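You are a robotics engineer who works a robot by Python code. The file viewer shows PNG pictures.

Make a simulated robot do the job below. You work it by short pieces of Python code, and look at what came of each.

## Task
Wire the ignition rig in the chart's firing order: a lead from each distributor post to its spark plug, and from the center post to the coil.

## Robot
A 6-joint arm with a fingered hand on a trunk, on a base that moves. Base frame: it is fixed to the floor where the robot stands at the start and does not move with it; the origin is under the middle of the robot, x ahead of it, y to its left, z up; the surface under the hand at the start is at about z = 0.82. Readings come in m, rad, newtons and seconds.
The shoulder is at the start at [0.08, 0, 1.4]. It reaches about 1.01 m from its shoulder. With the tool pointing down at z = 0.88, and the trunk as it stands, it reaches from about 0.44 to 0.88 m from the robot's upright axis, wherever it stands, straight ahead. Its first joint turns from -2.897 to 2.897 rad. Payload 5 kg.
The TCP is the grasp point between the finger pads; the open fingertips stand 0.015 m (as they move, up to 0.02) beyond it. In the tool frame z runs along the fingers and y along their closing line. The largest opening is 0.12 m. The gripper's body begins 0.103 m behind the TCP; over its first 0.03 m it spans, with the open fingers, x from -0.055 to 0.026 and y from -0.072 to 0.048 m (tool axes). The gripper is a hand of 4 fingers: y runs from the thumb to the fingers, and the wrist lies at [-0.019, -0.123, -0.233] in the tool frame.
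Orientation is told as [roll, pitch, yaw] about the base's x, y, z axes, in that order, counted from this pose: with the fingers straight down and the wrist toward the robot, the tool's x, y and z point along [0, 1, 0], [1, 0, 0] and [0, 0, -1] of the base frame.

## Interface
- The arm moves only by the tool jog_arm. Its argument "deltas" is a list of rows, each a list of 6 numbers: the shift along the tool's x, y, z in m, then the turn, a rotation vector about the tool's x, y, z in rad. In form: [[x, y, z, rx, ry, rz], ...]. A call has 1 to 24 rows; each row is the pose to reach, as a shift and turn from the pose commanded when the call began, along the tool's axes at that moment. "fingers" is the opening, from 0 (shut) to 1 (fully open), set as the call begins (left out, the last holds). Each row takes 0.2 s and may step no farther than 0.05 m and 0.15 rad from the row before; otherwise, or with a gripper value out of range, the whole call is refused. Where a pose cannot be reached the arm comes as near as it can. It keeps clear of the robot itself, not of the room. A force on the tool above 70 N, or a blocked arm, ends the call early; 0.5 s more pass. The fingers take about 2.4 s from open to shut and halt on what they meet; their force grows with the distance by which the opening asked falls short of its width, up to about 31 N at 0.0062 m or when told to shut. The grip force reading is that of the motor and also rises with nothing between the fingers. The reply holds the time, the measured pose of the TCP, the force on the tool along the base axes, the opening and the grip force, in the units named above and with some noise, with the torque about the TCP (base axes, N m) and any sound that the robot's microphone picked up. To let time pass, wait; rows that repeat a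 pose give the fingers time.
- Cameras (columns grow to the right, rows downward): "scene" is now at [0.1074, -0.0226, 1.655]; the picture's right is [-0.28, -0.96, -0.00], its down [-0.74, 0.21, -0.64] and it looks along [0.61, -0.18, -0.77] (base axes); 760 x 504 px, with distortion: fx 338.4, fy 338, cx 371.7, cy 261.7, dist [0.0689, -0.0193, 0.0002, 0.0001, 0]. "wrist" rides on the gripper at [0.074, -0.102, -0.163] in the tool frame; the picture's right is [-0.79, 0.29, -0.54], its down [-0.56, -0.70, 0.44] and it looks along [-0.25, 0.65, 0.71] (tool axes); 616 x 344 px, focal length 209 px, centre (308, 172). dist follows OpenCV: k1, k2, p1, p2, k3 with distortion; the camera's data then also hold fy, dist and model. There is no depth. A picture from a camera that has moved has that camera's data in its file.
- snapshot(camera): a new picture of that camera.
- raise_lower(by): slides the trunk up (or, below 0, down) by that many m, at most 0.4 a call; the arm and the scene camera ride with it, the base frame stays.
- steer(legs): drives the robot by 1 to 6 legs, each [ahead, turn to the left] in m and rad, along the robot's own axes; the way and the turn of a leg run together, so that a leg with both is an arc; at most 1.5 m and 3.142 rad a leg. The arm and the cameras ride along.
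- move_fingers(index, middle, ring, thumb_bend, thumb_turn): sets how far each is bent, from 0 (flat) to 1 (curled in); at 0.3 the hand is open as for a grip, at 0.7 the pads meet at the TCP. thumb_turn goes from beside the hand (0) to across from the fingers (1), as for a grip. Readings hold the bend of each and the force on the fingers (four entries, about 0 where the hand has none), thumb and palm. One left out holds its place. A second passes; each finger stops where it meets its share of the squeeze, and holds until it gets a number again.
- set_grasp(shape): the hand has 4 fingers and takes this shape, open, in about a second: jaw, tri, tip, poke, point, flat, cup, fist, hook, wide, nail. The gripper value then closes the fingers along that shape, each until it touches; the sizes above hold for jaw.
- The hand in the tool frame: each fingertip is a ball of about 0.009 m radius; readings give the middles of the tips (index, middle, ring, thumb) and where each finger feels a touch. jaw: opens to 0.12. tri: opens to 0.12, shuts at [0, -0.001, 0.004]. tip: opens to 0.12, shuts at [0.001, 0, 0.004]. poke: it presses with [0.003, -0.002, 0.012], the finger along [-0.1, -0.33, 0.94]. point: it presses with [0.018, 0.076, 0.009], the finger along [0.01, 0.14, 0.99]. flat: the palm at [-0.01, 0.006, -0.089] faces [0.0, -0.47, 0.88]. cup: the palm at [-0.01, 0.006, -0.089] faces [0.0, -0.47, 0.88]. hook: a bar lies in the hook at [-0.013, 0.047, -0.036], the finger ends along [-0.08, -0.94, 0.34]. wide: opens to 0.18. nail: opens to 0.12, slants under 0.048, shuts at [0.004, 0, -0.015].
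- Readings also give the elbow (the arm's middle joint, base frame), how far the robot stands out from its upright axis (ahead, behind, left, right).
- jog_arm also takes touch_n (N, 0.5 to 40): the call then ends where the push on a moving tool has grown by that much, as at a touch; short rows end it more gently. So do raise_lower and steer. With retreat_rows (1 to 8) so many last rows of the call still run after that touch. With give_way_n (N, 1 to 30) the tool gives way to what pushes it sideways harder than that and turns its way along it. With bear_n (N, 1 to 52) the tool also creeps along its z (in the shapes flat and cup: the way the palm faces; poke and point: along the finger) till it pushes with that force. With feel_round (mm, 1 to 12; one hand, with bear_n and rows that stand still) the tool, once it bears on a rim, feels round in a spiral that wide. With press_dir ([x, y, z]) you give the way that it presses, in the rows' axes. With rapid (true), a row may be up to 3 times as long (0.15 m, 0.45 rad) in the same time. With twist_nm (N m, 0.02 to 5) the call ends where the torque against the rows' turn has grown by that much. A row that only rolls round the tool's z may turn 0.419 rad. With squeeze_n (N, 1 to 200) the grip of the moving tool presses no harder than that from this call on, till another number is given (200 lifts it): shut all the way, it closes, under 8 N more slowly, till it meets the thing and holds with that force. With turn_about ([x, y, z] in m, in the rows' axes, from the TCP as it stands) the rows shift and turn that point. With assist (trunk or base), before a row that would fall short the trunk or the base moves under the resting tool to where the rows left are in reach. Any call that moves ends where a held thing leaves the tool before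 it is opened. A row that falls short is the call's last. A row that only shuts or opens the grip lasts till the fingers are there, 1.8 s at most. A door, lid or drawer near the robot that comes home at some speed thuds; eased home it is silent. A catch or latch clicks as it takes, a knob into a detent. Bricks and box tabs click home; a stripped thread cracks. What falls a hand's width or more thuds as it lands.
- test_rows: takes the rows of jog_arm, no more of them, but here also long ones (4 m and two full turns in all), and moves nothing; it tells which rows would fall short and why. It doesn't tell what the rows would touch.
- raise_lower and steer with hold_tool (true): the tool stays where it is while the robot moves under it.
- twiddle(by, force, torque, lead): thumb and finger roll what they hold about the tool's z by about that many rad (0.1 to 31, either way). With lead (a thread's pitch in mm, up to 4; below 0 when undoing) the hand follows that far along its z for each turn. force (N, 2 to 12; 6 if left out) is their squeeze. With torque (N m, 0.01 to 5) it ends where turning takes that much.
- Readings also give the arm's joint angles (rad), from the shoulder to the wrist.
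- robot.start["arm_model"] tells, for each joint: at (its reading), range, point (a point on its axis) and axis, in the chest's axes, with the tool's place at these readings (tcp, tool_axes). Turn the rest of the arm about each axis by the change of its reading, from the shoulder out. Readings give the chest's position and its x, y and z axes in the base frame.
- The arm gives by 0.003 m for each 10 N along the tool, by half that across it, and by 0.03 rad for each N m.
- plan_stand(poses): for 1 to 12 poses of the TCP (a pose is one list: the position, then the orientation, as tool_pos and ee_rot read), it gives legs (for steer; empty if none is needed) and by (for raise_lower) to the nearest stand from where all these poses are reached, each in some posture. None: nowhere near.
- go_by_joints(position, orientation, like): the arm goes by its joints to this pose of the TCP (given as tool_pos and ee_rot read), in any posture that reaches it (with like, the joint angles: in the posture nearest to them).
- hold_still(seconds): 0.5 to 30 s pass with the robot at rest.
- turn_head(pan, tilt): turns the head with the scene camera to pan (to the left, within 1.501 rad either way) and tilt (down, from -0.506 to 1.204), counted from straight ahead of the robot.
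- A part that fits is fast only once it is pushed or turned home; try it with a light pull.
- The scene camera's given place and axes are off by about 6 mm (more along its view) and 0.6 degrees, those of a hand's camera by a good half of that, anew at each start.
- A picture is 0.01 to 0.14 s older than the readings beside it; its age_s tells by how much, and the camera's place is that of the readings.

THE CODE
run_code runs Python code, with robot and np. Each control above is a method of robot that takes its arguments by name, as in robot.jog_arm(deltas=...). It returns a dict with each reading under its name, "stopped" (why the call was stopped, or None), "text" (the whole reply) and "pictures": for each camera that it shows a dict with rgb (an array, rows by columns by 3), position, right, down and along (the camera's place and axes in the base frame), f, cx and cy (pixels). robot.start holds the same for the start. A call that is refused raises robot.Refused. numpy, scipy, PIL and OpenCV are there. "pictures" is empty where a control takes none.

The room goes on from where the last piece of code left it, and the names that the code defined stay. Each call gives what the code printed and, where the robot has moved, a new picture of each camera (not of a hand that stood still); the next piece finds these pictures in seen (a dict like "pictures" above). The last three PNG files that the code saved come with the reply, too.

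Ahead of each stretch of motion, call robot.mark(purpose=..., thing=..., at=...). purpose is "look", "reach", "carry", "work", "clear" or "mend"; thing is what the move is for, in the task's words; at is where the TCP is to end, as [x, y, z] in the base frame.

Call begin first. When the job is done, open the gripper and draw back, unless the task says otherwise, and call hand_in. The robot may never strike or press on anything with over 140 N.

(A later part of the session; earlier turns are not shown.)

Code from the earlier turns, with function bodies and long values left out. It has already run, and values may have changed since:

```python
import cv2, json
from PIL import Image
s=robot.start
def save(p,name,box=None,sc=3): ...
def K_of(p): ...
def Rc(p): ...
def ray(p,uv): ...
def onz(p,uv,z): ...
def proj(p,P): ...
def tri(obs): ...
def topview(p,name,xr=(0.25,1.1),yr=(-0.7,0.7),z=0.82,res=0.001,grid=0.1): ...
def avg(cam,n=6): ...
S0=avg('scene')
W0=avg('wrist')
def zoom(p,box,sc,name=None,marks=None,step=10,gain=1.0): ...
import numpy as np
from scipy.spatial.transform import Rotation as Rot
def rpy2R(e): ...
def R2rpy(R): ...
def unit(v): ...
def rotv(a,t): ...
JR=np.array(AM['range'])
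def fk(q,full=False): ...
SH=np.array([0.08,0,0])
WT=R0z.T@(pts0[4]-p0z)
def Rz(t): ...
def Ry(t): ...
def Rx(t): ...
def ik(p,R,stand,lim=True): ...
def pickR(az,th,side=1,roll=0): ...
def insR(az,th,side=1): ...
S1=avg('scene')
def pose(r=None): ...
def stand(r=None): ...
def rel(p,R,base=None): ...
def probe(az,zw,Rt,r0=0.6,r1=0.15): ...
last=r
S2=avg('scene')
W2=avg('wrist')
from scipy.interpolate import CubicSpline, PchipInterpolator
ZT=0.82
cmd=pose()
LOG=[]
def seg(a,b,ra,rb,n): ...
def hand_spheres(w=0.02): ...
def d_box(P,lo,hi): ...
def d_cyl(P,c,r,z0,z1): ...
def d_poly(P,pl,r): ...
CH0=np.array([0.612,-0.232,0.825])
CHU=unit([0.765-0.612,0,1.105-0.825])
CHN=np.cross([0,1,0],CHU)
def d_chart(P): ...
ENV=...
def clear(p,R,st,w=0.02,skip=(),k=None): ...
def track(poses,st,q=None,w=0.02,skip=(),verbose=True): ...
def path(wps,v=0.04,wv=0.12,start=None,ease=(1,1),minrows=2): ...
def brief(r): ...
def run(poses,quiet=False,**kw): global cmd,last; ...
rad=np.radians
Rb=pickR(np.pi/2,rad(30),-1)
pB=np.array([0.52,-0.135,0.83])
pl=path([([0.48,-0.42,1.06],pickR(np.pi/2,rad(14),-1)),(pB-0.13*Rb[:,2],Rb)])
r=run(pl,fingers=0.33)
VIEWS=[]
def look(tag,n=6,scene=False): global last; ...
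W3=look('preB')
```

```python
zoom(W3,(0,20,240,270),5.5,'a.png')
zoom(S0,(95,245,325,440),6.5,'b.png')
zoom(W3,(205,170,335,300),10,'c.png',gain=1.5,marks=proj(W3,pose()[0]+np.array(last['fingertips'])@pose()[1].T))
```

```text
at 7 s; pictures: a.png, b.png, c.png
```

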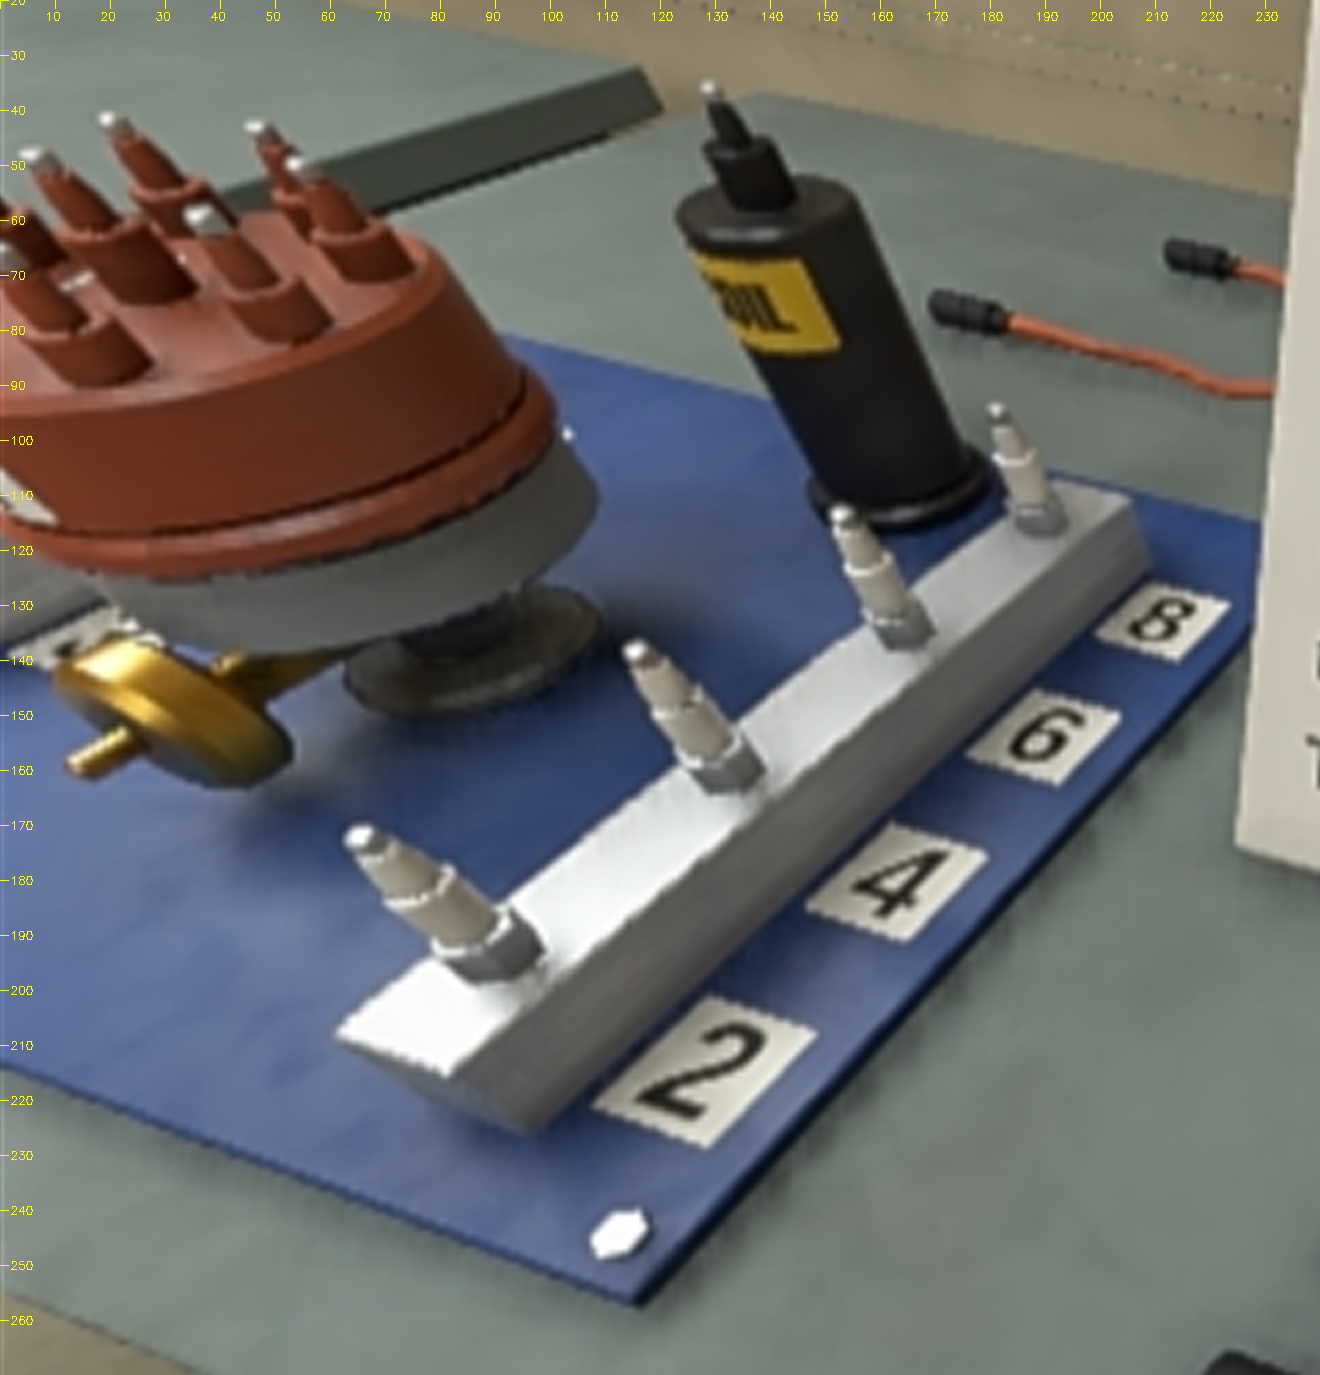

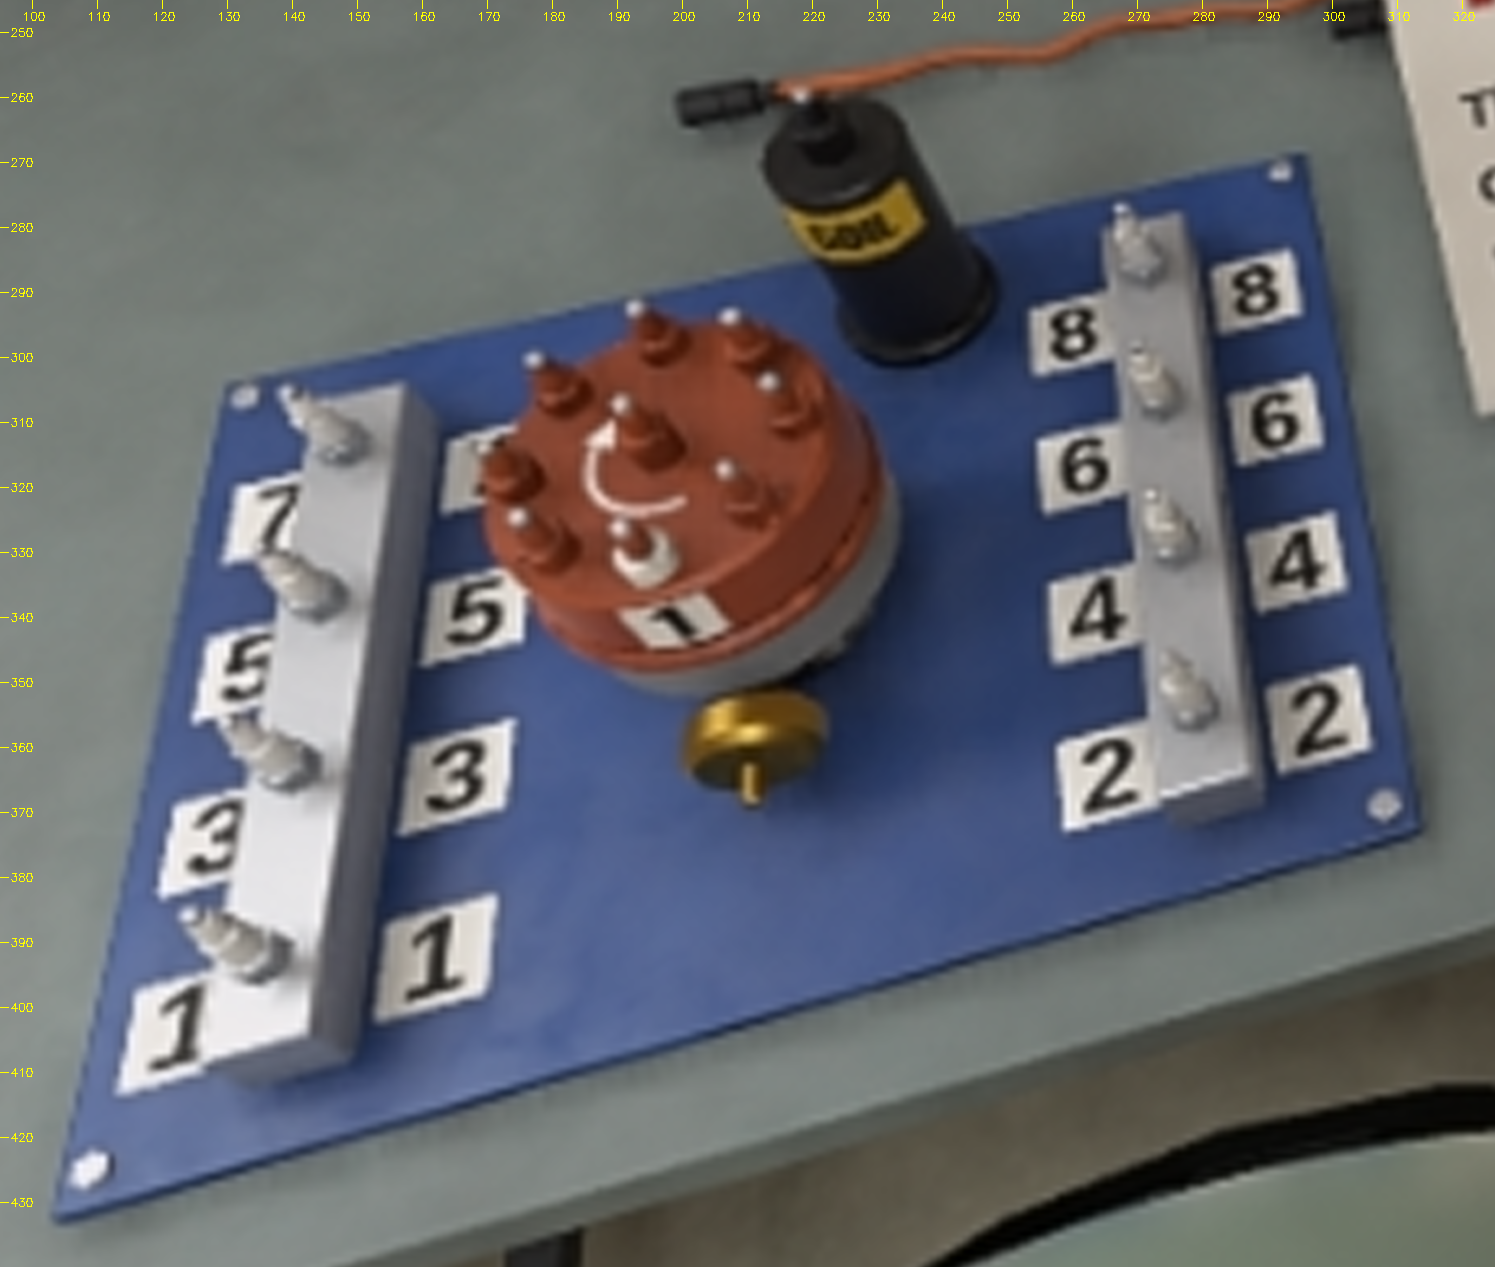

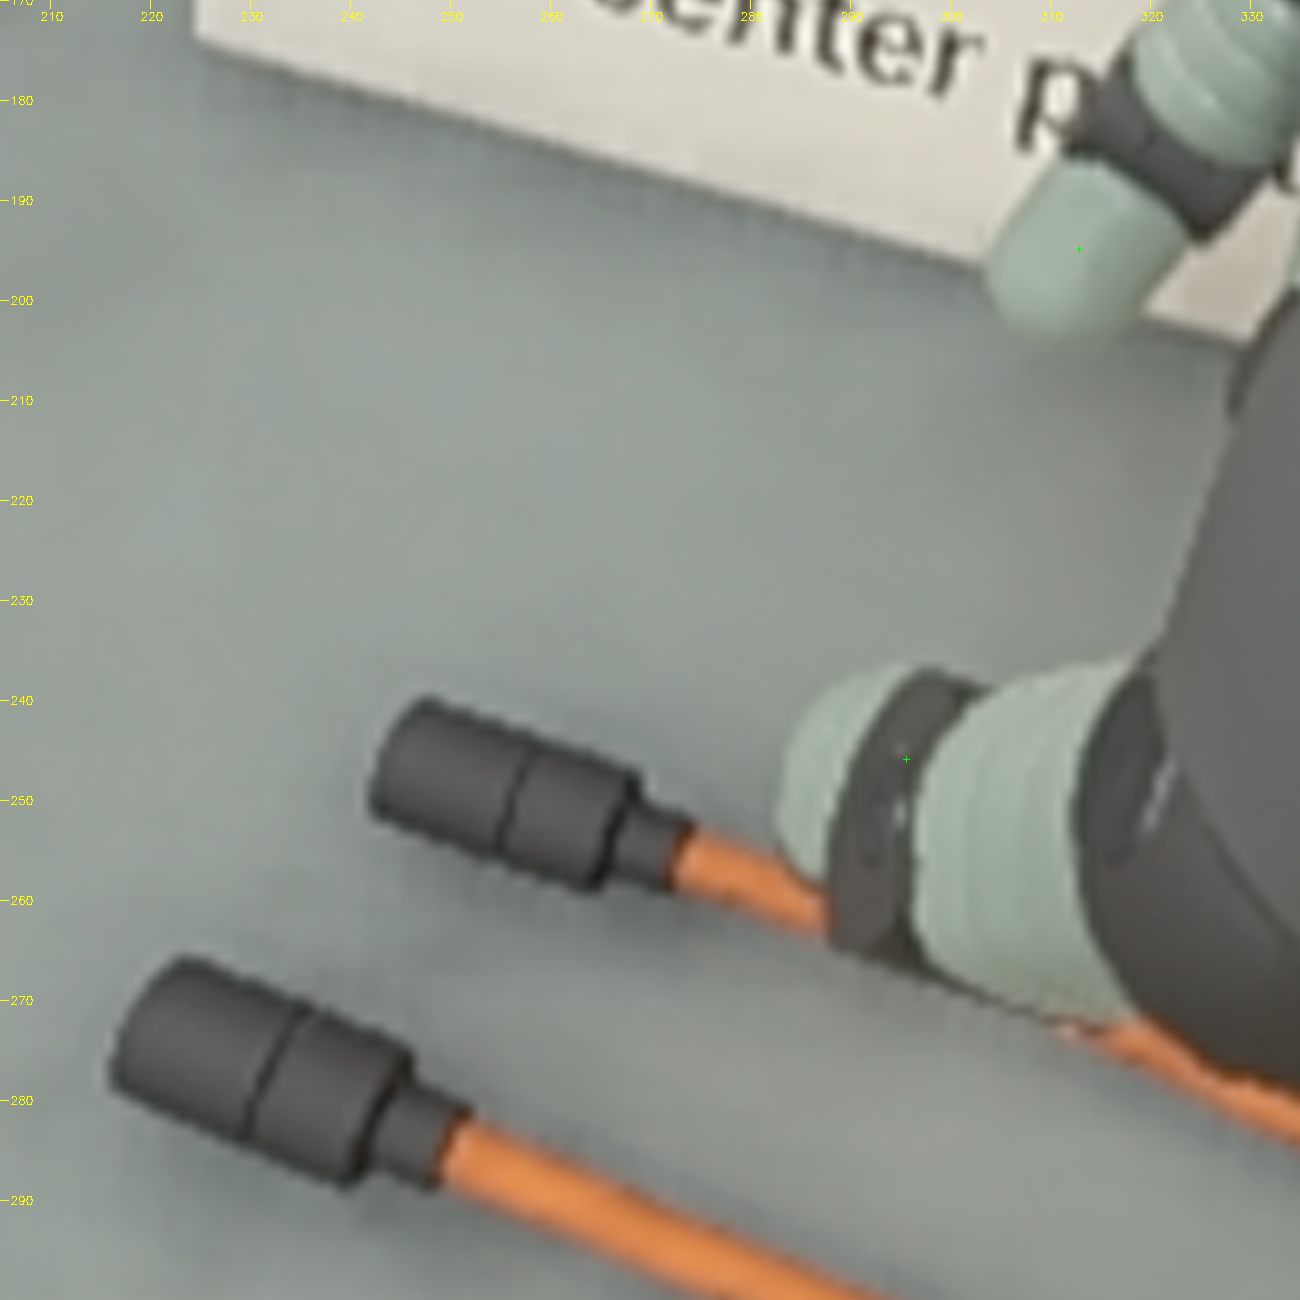

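```python
zoom(S0,(290,165,550,360),5.5,'a.png')
zoom(W0,(0,0,330,344),4,'b.png',step=20)
zoom(S1,(370,90,610,290),6,'c.png')
```

```text
at 7 s; pictures: a.png, b.png, c.png
```

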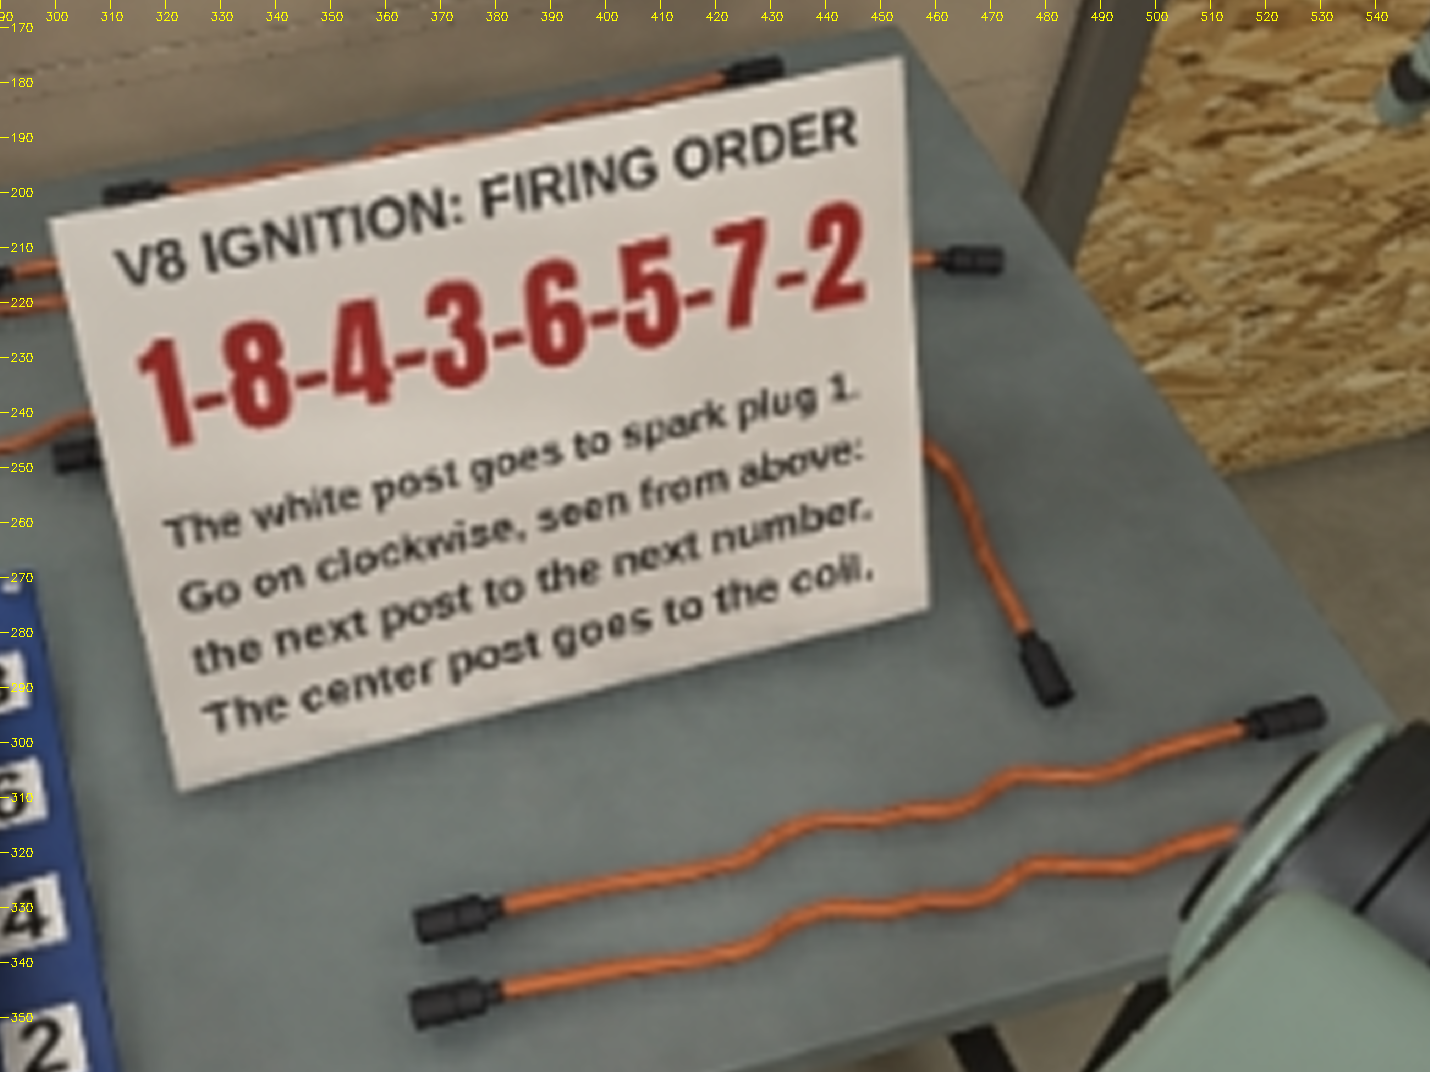

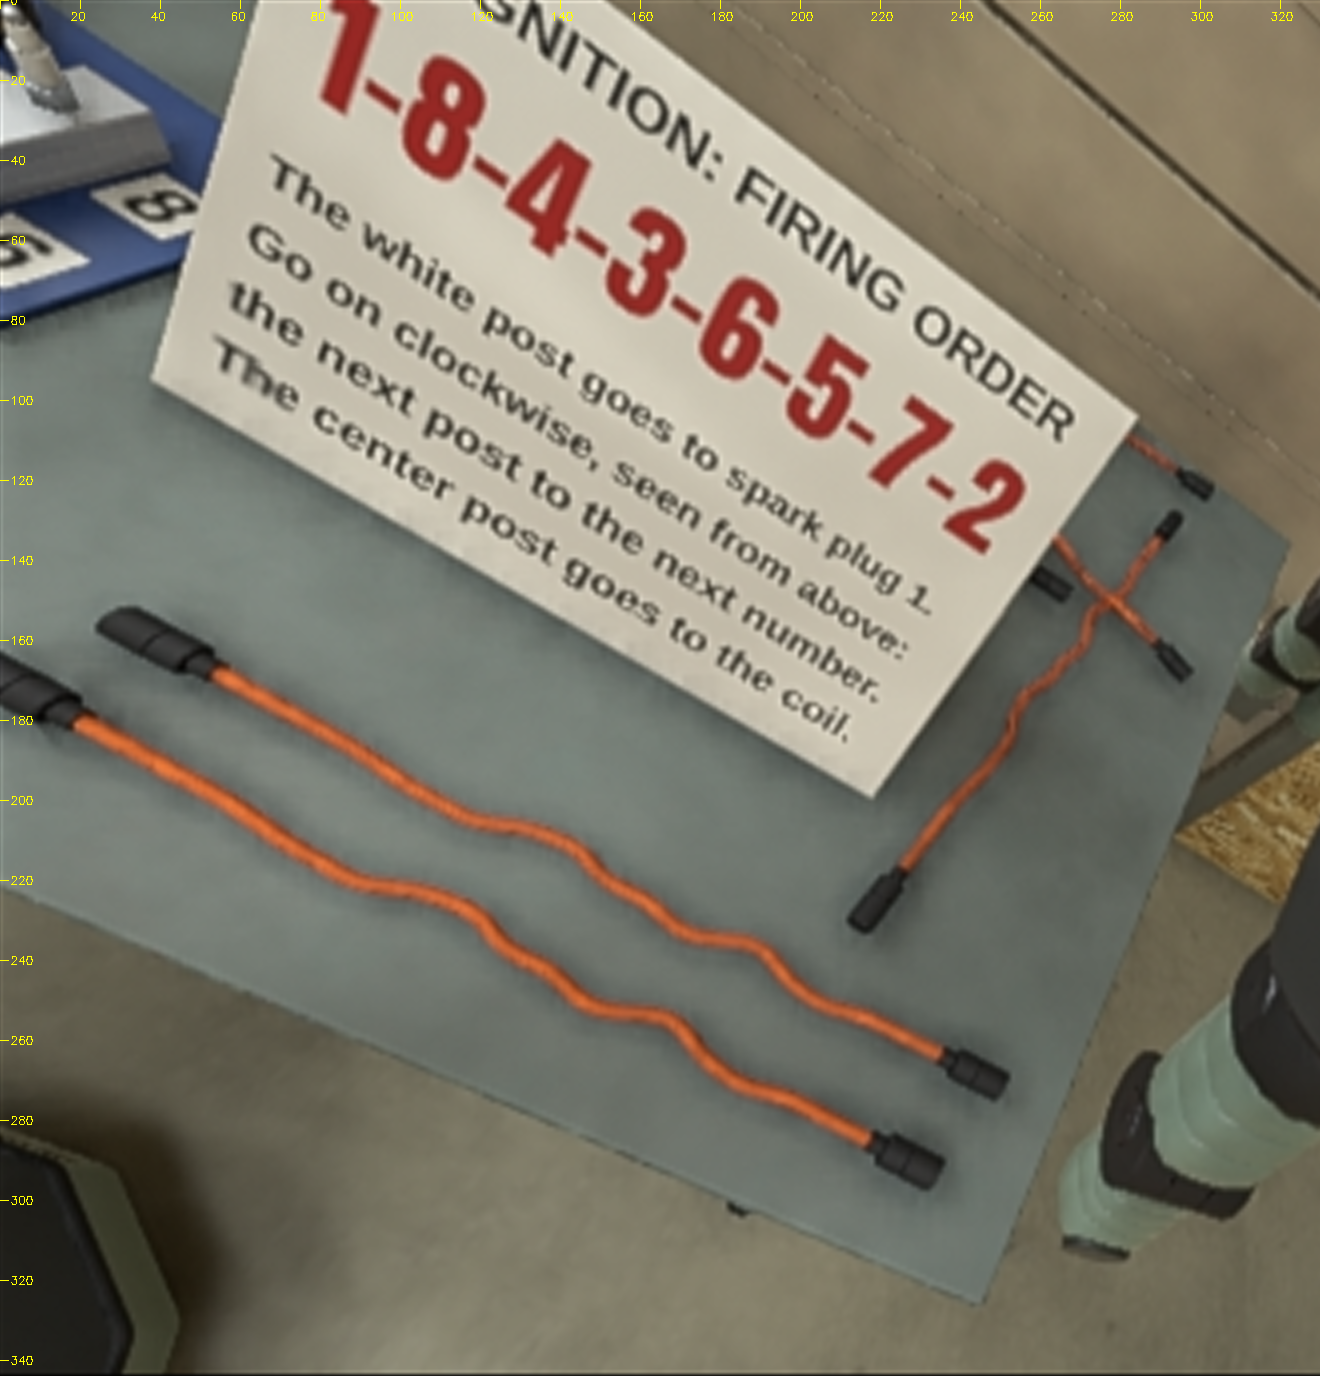

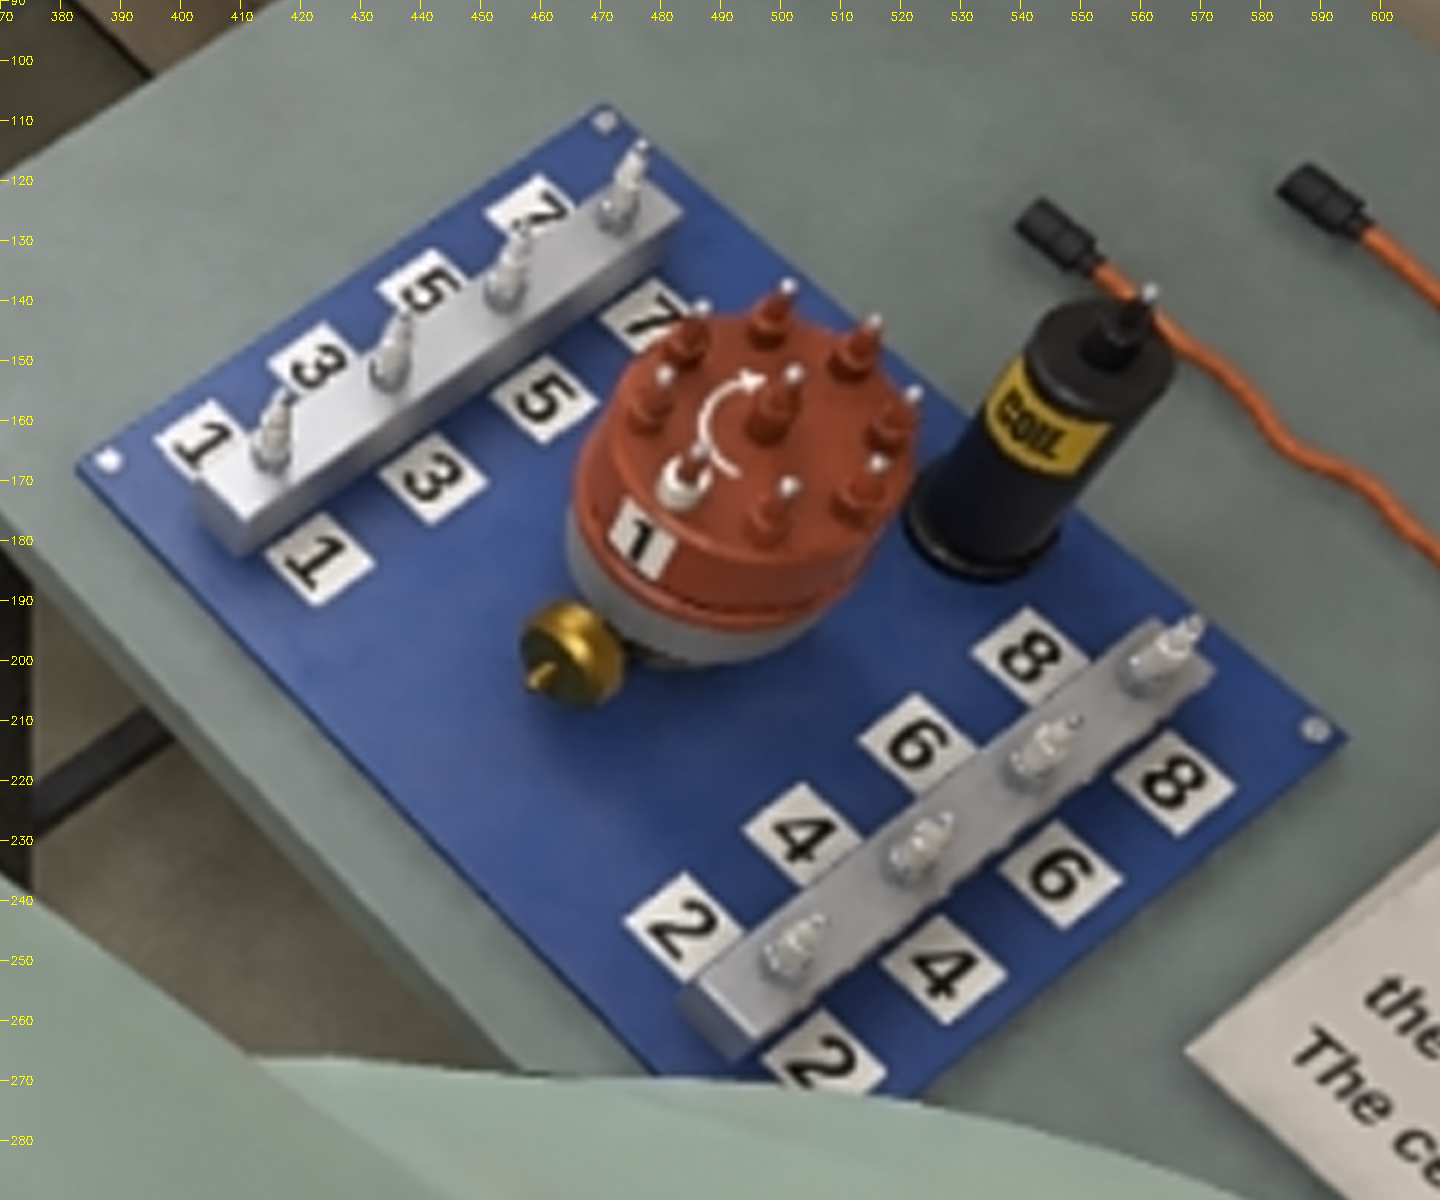

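```python
from scipy.optimize import least_squares
OBS=[]
def addobs(p,cam,box,sc,d,sig=0.4):
    for k,v in d.items(): OBS.append((p,cam,k,np.array([box[0]+v[0]/sc,box[1]+v[1]/sc]),sig))
addobs(W3,'w',(0,20),5.5,{'S2':(363,835),'S4':(637,649),'S6':(841,511),'S8':(996,408),'coil':(709,87),'P5':(296,163),'P4':(256,127),'P6':(201,213),'P3':(109,119),'C':(36,156),
 'scNR':(620,1232),'L2a':(593,1103),'L2b':(712,1148),'L2c':(818,1034),'L2d':(708,996),'L4a':(806,907),'L4b':(908,941),'L4c':(989,853),'L4d':(902,824),
 'L6a':(966,757),'L6b':(1057,786),'L6c':(1122,713),'L6d':(1040,689),'L8a':(1094,634),'L8b':(1180,661),'L8c':(1229,601),'L8d':(1153,583),'chBL':(1235,846),'tFL':(760,91),'Fn':(1007,321),'Gn':(1237,268)})
addobs(W3,'w',(205,170),10,{'Bn':(684,855),'An':(456,1150)})
addobs(W3,'w',(0.5-0.5/2.5-0.6,0.5-0.5/2.5-0.6),2.5,{'chTR':(1477,56)},0.7)
addobs(S0,'s',(95,245),6.5,{'S8':(1121,210),'S6':(1137,347),'S4':(1154,495),'S2':(1173,655),'S7':(288,392),'S1':(190,914),'coil':(801,94),'P4':(636,307),'P5':(730,316),'P6':(769,381),'P7':(725,468),'P0':(621,527),'P1':(518,517),'P3':(534,360),'C':(621,404),
 'scNR':(1384,803),'scFR':(1281,171),'scFL':(243,395),'scNL':(90,1168),'L2a':(1283,773),'L2b':(1371,750),'L2c':(1358,666),'L2d':(1267,686),'L4a':(1261,613),'L4b':(1348,591),'L4c':(1335,513),'L4d':(1248,533),
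 'L6a':(1241,465),'L6b':(1324,446),'L6c':(1311,375),'L6d':(1230,393),'L8a':(1221,332),'L8b':(1303,314),'L8c':(1291,249),'L8d':(1211,265),'Fn':(774,90)})
addobs(S0,'s',(290,165),5.5,{'chTL':(48,218),'chTR':(903,56),'chBR':(930,608),'chBL':(178,793),'Bn':(502,906),'An':(502,991),'Brn':(1242,729),'Cn':(1023,633),'tFR':(893,25),'Dn':(938,258)})
addobs(W0,'w',(0,0),4,{'chTR':(1138,416),'chBR':(873,799),'chBL':(150,380),'Bn':(212,673),'An':(76,719),'Brn':(945,1055),'Cn':(903,870),'tFR':(1290,541),'Dn':(1159,648),'L8a':(90,192),'L8b':(160,240),'L8d':(165,172),'L6c':(90,259)})
addobs(S1,'s',(370,90),6,{'scFL':(604,120),'scNL':(108,460),'scFR':(1316,728),'S7':(642,146),'S8':(1196,621),'S6':(1077,720),'S4':(947,817),'S2':(819,919),'coil':(1150,291),'P3':(788,286),'P4':(874,321),'P5':(913,393),'P6':(878,463),'P7':(789,485),'P1':(664,374),'C':(794,373),'P2':(702,305),
 'L4a':(880,962),'L4b':(945,1025),'L4c':(1007,973),'L6a':(998,868),'L6b':(1064,929),'L6c':(1124,880),'L8a':(1114,777),'L8b':(1179,836),'L8c':(1236,788),'L8d':(1171,729),'chBL':(1183,1051),'Fn':(1096,265),'Gn':(1362,228)})
addobs(S1,'s',(0,0),1,{'tFL':(513,28.5)},0.7)
G0=dict(cx=0.62,cy=0.255,yaw=0.,px=0.51,pitch=0.07,by=0.16,pz=0.90,dx=0.62,dy=0.26,R=0.045,ph=0.,dz=0.97,cz=0.98,zb=0.826)
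GK=list(G0)
def rigpts(g):
    d={};B=Rz(g['yaw']);c=np.array([g['px'],g['cy'],0])
    for i in range(4):
        d['S%d'%(2*i+1)]=c+B@[i*g['pitch'],g['by'],g['pz']];d['S%d'%(2*i+2)]=c+B@[i*g['pitch'],-g['by'],g['pz']]
    for i in range(8):
        a=np.pi+g['ph']-i*np.pi/4; d['P%d'%i]=np.array([g['dx']+g['R']*np.cos(a),g['dy']+g['R']*np.sin(a),g['dz']])
    d['C']=np.array([g['dx'],g['dy'],g['cz']]); return d
CAL={'w':np.zeros(6),'s':np.zeros(6)}
def fix(p,cam=None,e=None):
    cam=cam or ('s' if 'dist' in p else 'w'); e=CAL[cam] if e is None else e
    R=Rc(p);q=dict(p);q['position']=np.array(p['position'])+R@e[:3];R=R@Rot.from_rotvec(e[3:]).as_matrix()
    q['right'],q['down'],q['along']=R.T
    if cam=='w': q['cx']=p['cx']-0.5;q['cy']=p['cy']-0.5
    return q
def BA(verbose=True):
    global G,PT
    rk=rigpts(G0);free=sorted({o[2] for o in OBS}-set(rk))
    x0=[]
    for k in free:
        ob=[(o[0],o[3]) for o in OBS if o[2]==k]
        if len({o[1] for o in OBS if o[2]==k})>1 or (len(ob)>1 and all(o[1]=='w' for o in OBS if o[2]==k)): x0.append(tri(ob)[0])
        else: x0.append(onz(ob[0][0],ob[0][1],1.1 if k=='chTL' else 0.83))
    x0=np.r_[np.zeros(12),[G0[k] for k in GK],np.ravel(x0)]
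    def un(x):
        g=dict(zip(GK,x[12:12+len(GK)]));d=rigpts(g);d.update(zip(free,x[12+len(GK):].reshape(-1,3)));return g,d
    groups={}
    for o in OBS: groups.setdefault(id(o[0]),[]).append(o)
    def res(x,det=False):
        g,d=un(x);r=[];D=[]
        for ob in groups.values():
            q=fix(ob[0][0],ob[0][1],x[:6] if ob[0][1]=='w' else x[6:12])
            e=proj(q,[d[o[2]] for o in ob])-np.array([o[3] for o in ob]); r.append((e/np.array([o[4] for o in ob])[:,None]).ravel())
            D+= [(o[1],o[0].get('tag',''),o[2],ee) for o,ee in zip(ob,e)]
        if det: return D
        r+=[x[:3]/0.003,x[3:6]/0.005,x[6:9]/0.006,x[9:12]/0.008,[(g['cx']-0.62)/0.1,(d['chTL'][2]-d['chTR'][2])/0.0005]]
        r.append([(d[k][2]-g['zb'])/0.0003 for k in free if k[0]=='L'])
        r.append([(d[k][2]-d['scNR'][2])/0.0003 for k in free if k[:2]=='sc'])
        r.append([(d[k][2]-d['Bn'][2])/0.001 for k in free if k[-1]=='n'])
        return np.concatenate(r)
    o=least_squares(res,x0,loss='soft_l1',x_scale=0.001)
    G,PT=un(o.x);CAL['w']=o.x[:6];CAL['s']=o.x[6:12]
    sd=np.sqrt(np.diag(np.linalg.pinv(o.jac.T@o.jac)))
    if verbose:
        print('cost',o.cost,len(o.fun));print('w',CAL['w'],sd[:6]);print('s',CAL['s'],sd[6:12])
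        print({k:(round(float(G[k]),4),round(float(x)*1000,1)) for k,x in zip(GK,sd[12:])})
        print([(a,t,k,np.round(e,1)) for a,t,k,e in res(o.x,True) if np.abs(e).max()>0.8])
BA()
for k in PT:
    if k[0]!='L': print(k,PT[k])
```

```text
cost 26.84885489879354 289
w [-0.0018  0.0002  0.0024  0.005   0.0068 -0.0029] [0.0019 0.0014 0.0034 0.0017 0.0019 0.001 ]
s [ 0.0043  0.0018  0.0002 -0.01   -0.0097 -0.0033] [0.0015 0.0018 0.0016 0.0016 0.0014 0.001 ]
{'cx': (0.62, 100.0), 'cy': (0.2603, 2.0), 'yaw': (0.0039, 2.4), 'px': (0.5052, 3.1), 'pitch': (0.0697, 0.5), 'by': (0.1574, 1.0), 'pz': (0.9049, 4.1), 'dx': (0.6105, 3.7), 'dy': (0.2617, 1.9), 'R': (0.0459, 0.4), 'ph': (0.0037, 4.5), 'dz': (0.9805, 3.6), 'cz': (0.9859, 3.6), 'zb': (0.8261, 4.7)}
[]
S1 [0.5046 0.4177 0.9049]
S2 [0.5058 0.1029 0.9049]
S3 [0.5743 0.418  0.9049]
S4 [0.5755 0.1032 0.9049]
S5 [0.644  0.4183 0.9049]
S6 [0.6452 0.1034 0.9049]
S7 [0.7137 0.4185 0.9049]
S8 [0.7149 0.1037 0.9049]
P0 [0.5646 0.2615 0.9805]
P1 [0.5779 0.294  0.9805]
P2 [0.6103 0.3075 0.9805]
P3 [0.6428 0.2942 0.9805]
P4 [0.6564 0.2618 0.9805]
P5 [0.6431 0.2294 0.9805]
P6 [0.6107 0.2158 0.9805]
P7 [0.5782 0.2291 0.9805]
C [0.6105 0.2617 0.9859]
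An [ 0.4739 -0.1498  0.8272]
Bn [ 0.5161 -0.1625  0.8267]
Brn [ 0.5138 -0.5627  0.8265]
Cn [ 0.5981 -0.4829  0.8266]
Dn [ 0.8834 -0.5649  0.8266]
Fn [0.8972 0.2711 0.8267]
Gn [1.0078 0.2072 0.8262]
chBL [ 0.6261 -0.0218  0.8228]
chBR [ 0.6294 -0.4428  0.8236]
chTL [ 0.7751 -0.0205  1.0857]
chTR [ 0.7772 -0.4399  1.0857]
coil [0.7484 0.2069 0.9772]
scFL [0.7781 0.4808 0.8294]
scFR [0.7796 0.0436 0.8294]
scNL [0.4619 0.4789 0.8294]
scNR [0.4634 0.043  0.8294]
tFL [1.1268 0.6479 0.8162]
tFR [ 1.132  -0.644   0.8184]
at 7 s; pictures: none, as the robot has not moved
```

```python
from scipy.ndimage import map_coordinates
BOOT=dict(rb=0.0095,lb=0.036,rn=0.006,ln=0.010)
def circ(c,a,r,n=48):
    u=unit(np.cross(a,[0.3,0.5,0.81]));v=np.cross(a,u);t=np.linspace(0,2*np.pi,n,endpoint=False)
    return c+r*(np.outer(np.cos(t),u)+np.outer(np.sin(t),v))
def cyl_sil(p,c0,c1,r,ns=12,ne=9,r1=None):
    """3D silhouette points: side1, side2, end0 arc, end1 arc"""
    r1=r if r1 is None else r1
    a=unit(c1-c0);v=np.array(p['position'])-c0;vp=v-a*(v@a);d=np.linalg.norm(vp);e1=vp/d;e2=np.cross(a,e1)
    al=np.arccos(r/d);out=[]
    for sg in(1,-1):
        n=np.cos(al)*e1+sg*np.sin(al)*e2; t=np.linspace(0.08,0.92,ns)[:,None]
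        out.append(c0+t*(c1-c0)+(r+(r1-r)*t)*n)
    for c,o,rr in((c0,-a,r),(c1,a,r1)):
        facing=(np.array(p['position'])-c)@o>0
        t=np.linspace(al+0.25,2*np.pi-al-0.25,ne) if facing else np.linspace(-al+0.25,al-0.25,ne)
        out.append(c+rr*(np.outer(np.cos(t),e1)+np.outer(np.sin(t),e2)))
    return out
def sil2d(p,c0,c1,r,parts=(0,1,2,3),ns=12,ne=9,r1=None):
    S=cyl_sil(p,c0,c1,r,ns,ne,r1);m=proj(p,(c0+c1)/2);U=[];N=[]
    for i in parts:
        uv=proj(p,S[i]);t=np.gradient(uv,axis=0);n=np.c_[t[:,1],-t[:,0]];n/=np.linalg.norm(n,axis=1)[:,None]+1e-12
        n*=np.sign(((uv-m)*n).sum(1))[:,None];U.append(uv);N.append(n)
    return np.vstack(U),np.vstack(N)
def boot2d(p,c,a,B=None,rear=True):
    B=B or BOOT
    u1,n1=sil2d(p,c,c-a*B['lb'],B['rb'],(0,1,2,3) if rear else (0,1,2))
    u2,n2=sil2d(p,c-a*(B['lb']+0.003),c-a*(B['lb']+B['ln']),B['rn'],(0,1,3),ns=3,ne=5)
    if rear: keep=np.ones(len(u1),bool);keep[-8:-1]=False;u1=u1[keep];n1=n1[keep]
    return np.r_[u1,u2],np.r_[n1,n2]
def edges(img,U,N,rng=3,sign=1,thr=6):
    ts=np.arange(-rng-1,rng+1.01,0.25);P=U[:,None]+ts[None,:,None]*N[:,None]
    if img.ndim==2: img=img[...,None]
    v=np.stack([map_coordinates(img[...,c],[P[...,1],P[...,0]],order=1,mode='nearest') for c in range(img.shape[2])],-1)
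    g=(v[:,6:]-v[:,:-6])/1.5;tt=ts[3:-3]
    g=g[...,0]*sign if sign and g.shape[2]==1 else np.linalg.norm(g,axis=2)
    sc=g*np.exp(-0.5*(tt/(rng*0.9))**2)
    i=np.clip(sc.argmax(1),2,len(tt)-3);k=np.arange(len(U))
    w=np.clip(g-0.6*g[k,i][:,None],0,None)*(np.abs(tt[None]-tt[i][:,None])<=1.01)
    off=(w*tt).sum(1)/(w.sum(1)+1e-9)
    ok=(g[k,i]>thr)&(U[:,0]>1)&(U[:,1]>1)&(U[:,0]<img.shape[1]-2)&(U[:,1]<img.shape[0]-2)
    return U+off[:,None]*N,ok
def efit(model,x0,imgs,prior=None,rngs=(4,3,2,1.5,1.5),sign=1,masks=None,sig=0.35,thr=6):
    x=np.array(x0,float)
    for rg in rngs:
        M=model(x);E=[]
        for j,((U,N),im) in enumerate(zip(M,imgs)):
            e,ok=edges(im,U,N,rg,sign,thr)
            if masks is not None and masks[j] is not None:
                ok&=map_coordinates(masks[j].astype(float),[U[:,1],U[:,0]],order=1,mode='nearest')<0.3
            E.append((e,ok,N))
        def res(x):
            r=[(((U-e)*N).sum(1)/sig)[ok] for (U,_),(e,ok,N) in zip(model(x),E)]
            if prior is not None: r.append((x-np.array(x0))/np.array(prior))
            return np.concatenate(r)
        o=least_squares(res,x,loss='cauchy',f_scale=1.5,x_scale=np.array(prior) if prior is not None else 1.0,diff_step=None);x=o.x
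    sd=np.sqrt(np.diag(np.linalg.pinv(o.jac.T@o.jac)))
    return x,sd,E,np.sqrt(np.median(o.fun**2))*sig
def val(p): return p['rgb'].astype(float).max(2)
def draw(p,box,sc,name,lines=(),pts=(),gain=1.4,step=10):
    o=zoom(p,box,sc,None,gain=gain,step=step)
    for L,col in lines:
        q=((np.array(L)-box[:2])*sc*16).round().astype(np.int32); cv2.polylines(o,[q],False,col,1,cv2.LINE_AA,4)
    for Pp,col in pts:
        for u in np.reshape(Pp,(-1,2)): cv2.circle(o,tuple(((u-box[:2])*sc*16).round().astype(int).tolist()),24,col,-1,cv2.LINE_AA,4)
    if name: Image.fromarray(o).save(name)
    return o
def dirv(az,el=0): return np.array([np.cos(az)*np.cos(el),np.sin(az)*np.cos(el),np.sin(el)])
w3=fix(W3)
def mdl(x):
    B=dict(rb=x[6],lb=x[7],rn=x[8],ln=x[9])
    return [boot2d(w3,np.array([x[3*i],x[3*i+1],ZT+x[6]]),dirv(x[3*i+2]),B) for i in(0,1)]
c1=onz(w3,(244.7,245.3),0.829);c2=onz(w3,(219.7,272),0.829);print(c1,c2)
x,sd,E,rm=efit(mdl,[c1[0],c1[1],np.pi/2,c2[0],c2[1],np.pi/2,0.0095,0.036,0.006,0.010],[val(W3)]*2,[.01,.01,.2]*2+[.003,.01,.003,.005])
print(x,sd,rm)
M=mdl(x);draw(W3,(205,230,295,300),12,'a.png',pts=[(m[0],(0,255,0)) for m in M]+[(e[0][e[1]],(255,0,0)) for e in E])
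```

```text
[ 0.5161 -0.12    0.829 ] [ 0.4752 -0.1068  0.829 ]
[ 0.5159 -0.1205  1.5551  0.4752 -0.1075  1.5289  0.0087  0.0319  0.0055  0.0098] [0.0002 0.0002 0.0076 0.0001 0.0002 0.0061 0.0001 0.0003 0.0001 0.0003] 0.09205319869386554
at 7 s; pictures: a.png
```

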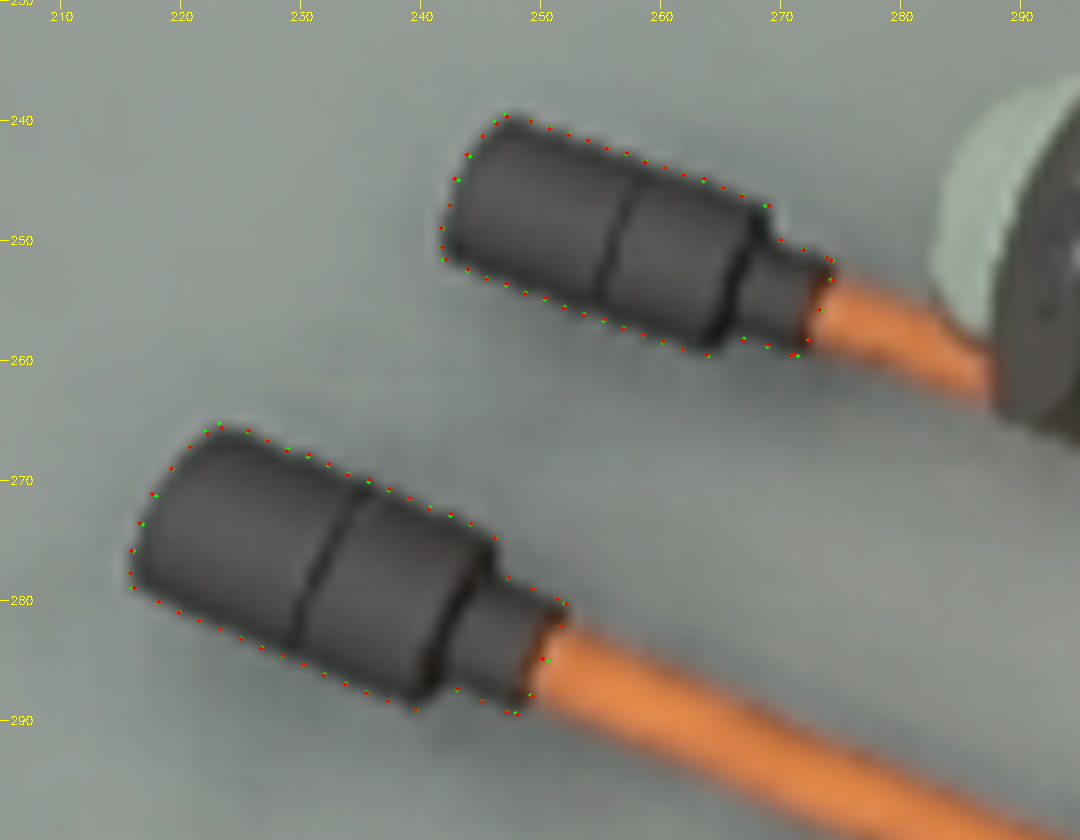

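```python
BOOT=dict(rb=0.0087,lb=0.032,rn=0.0055,ln=0.010)
TIPC=np.array([0,-0.001,0.004])
def grasp_pose(c,az,th,side,s=0.022,h=0.010,roll=0):
    R=pickR(az,th,side,roll);g=np.array([c[0],c[1],ZT+h])-dirv(az)*s
    return g-R@TIPC,R
def perr(): return pose()[0]-cmd[0]
bB=(np.array([x[0],x[1]]),x[2])
pg,Rg=grasp_pose(*bB,rad(30),-1)
e=perr()
pl=path([(pg+[0,-0.012,0.045]-e,Rg),(pg+[0,0,0.016]-e,Rg)],v=0.03)
track(pl,stand(),w=0.026)
r=run(pl,fingers=0.21);print(r['fingertips'])
W4=look('overB');save(W4,'a.png',None,2.5)
def tips(r=None):
    r=r or last;p,R=pose(r);return p+np.array(r['fingertips'])[[0,3]]@R.T
print(tips())
w4=fix(W4)
def fitlying(W,c,az,box=None,name='b.png',masks=None):
    w=fix(W);m=lambda x:[boot2d(w,np.array([x[0],x[1],ZT+BOOT['rb']]),dirv(x[2]))]
    x,sd,E,rm=efit(m,[c[0],c[1],az],[val(W)],[.01,.01,.3],masks=masks)
    M=m(x);u=M[0][0].mean(0)
    draw(W,(u[0]-45,u[1]-35,u[0]+45,u[1]+35),10,name,pts=[(M[0][0],(0,255,0)),(E[0][0][E[0][1]],(255,0,0)),(proj(w,tips()),(0,0,255))])
    print('boot',x,'az deg %.1f'%np.degrees(x[2]),'rms %.2f'%rm,'n',E[0][1].sum());return x[:2],x[2]
fitlying(W4,*bB)
fitlying(W4,x[3:5],x[5],name='c.png')
```

```text
rows 6 joint margin 0.34 (2, 5) max dq 0.06 end q [ 0.73  0.09  0.    1.72  0.77 -1.55 -0.45] 
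 clear [(0.0282, 'table', 'index', 5), (0.0576, 'foot', 'index', 5), (0.0594, 'chart', 'index', 5), (0.1637, 'rig', 'itip', 5), (0.5985, 'door', 'index', 0), (0.6974, 'table2', 'fore', 5)]
t 9.1 stop None pos [ 0.5157 -0.1461  0.847 ] err [ 1.4 -0.4 -1.5] [ 0.001  0.003 -0.001] F [0.2, -0.1, 0.0] w 0.0222 gf 0.0
   {"joints allow a turn about the tool's z of": [1.571, -1.222]}
[[0.0007, 0.0214, 0.0045], [-0.0119, -0.0045, -0.0554], [-0.0333, -0.0073, -0.0654], [-0.0005, -0.0224, 0.0046]]
[[ 0.5371 -0.1436  0.8434]
 [ 0.4933 -0.1438  0.8428]]
boot [ 0.5142 -0.1188  1.5572] az deg 89.2 rms 0.16 n 34
boot [ 0.4737 -0.1059  1.5324] az deg 87.8 rms 0.13 n 46
at 9 s; pictures: scene, wrist, a.png, b.png, c.png
```

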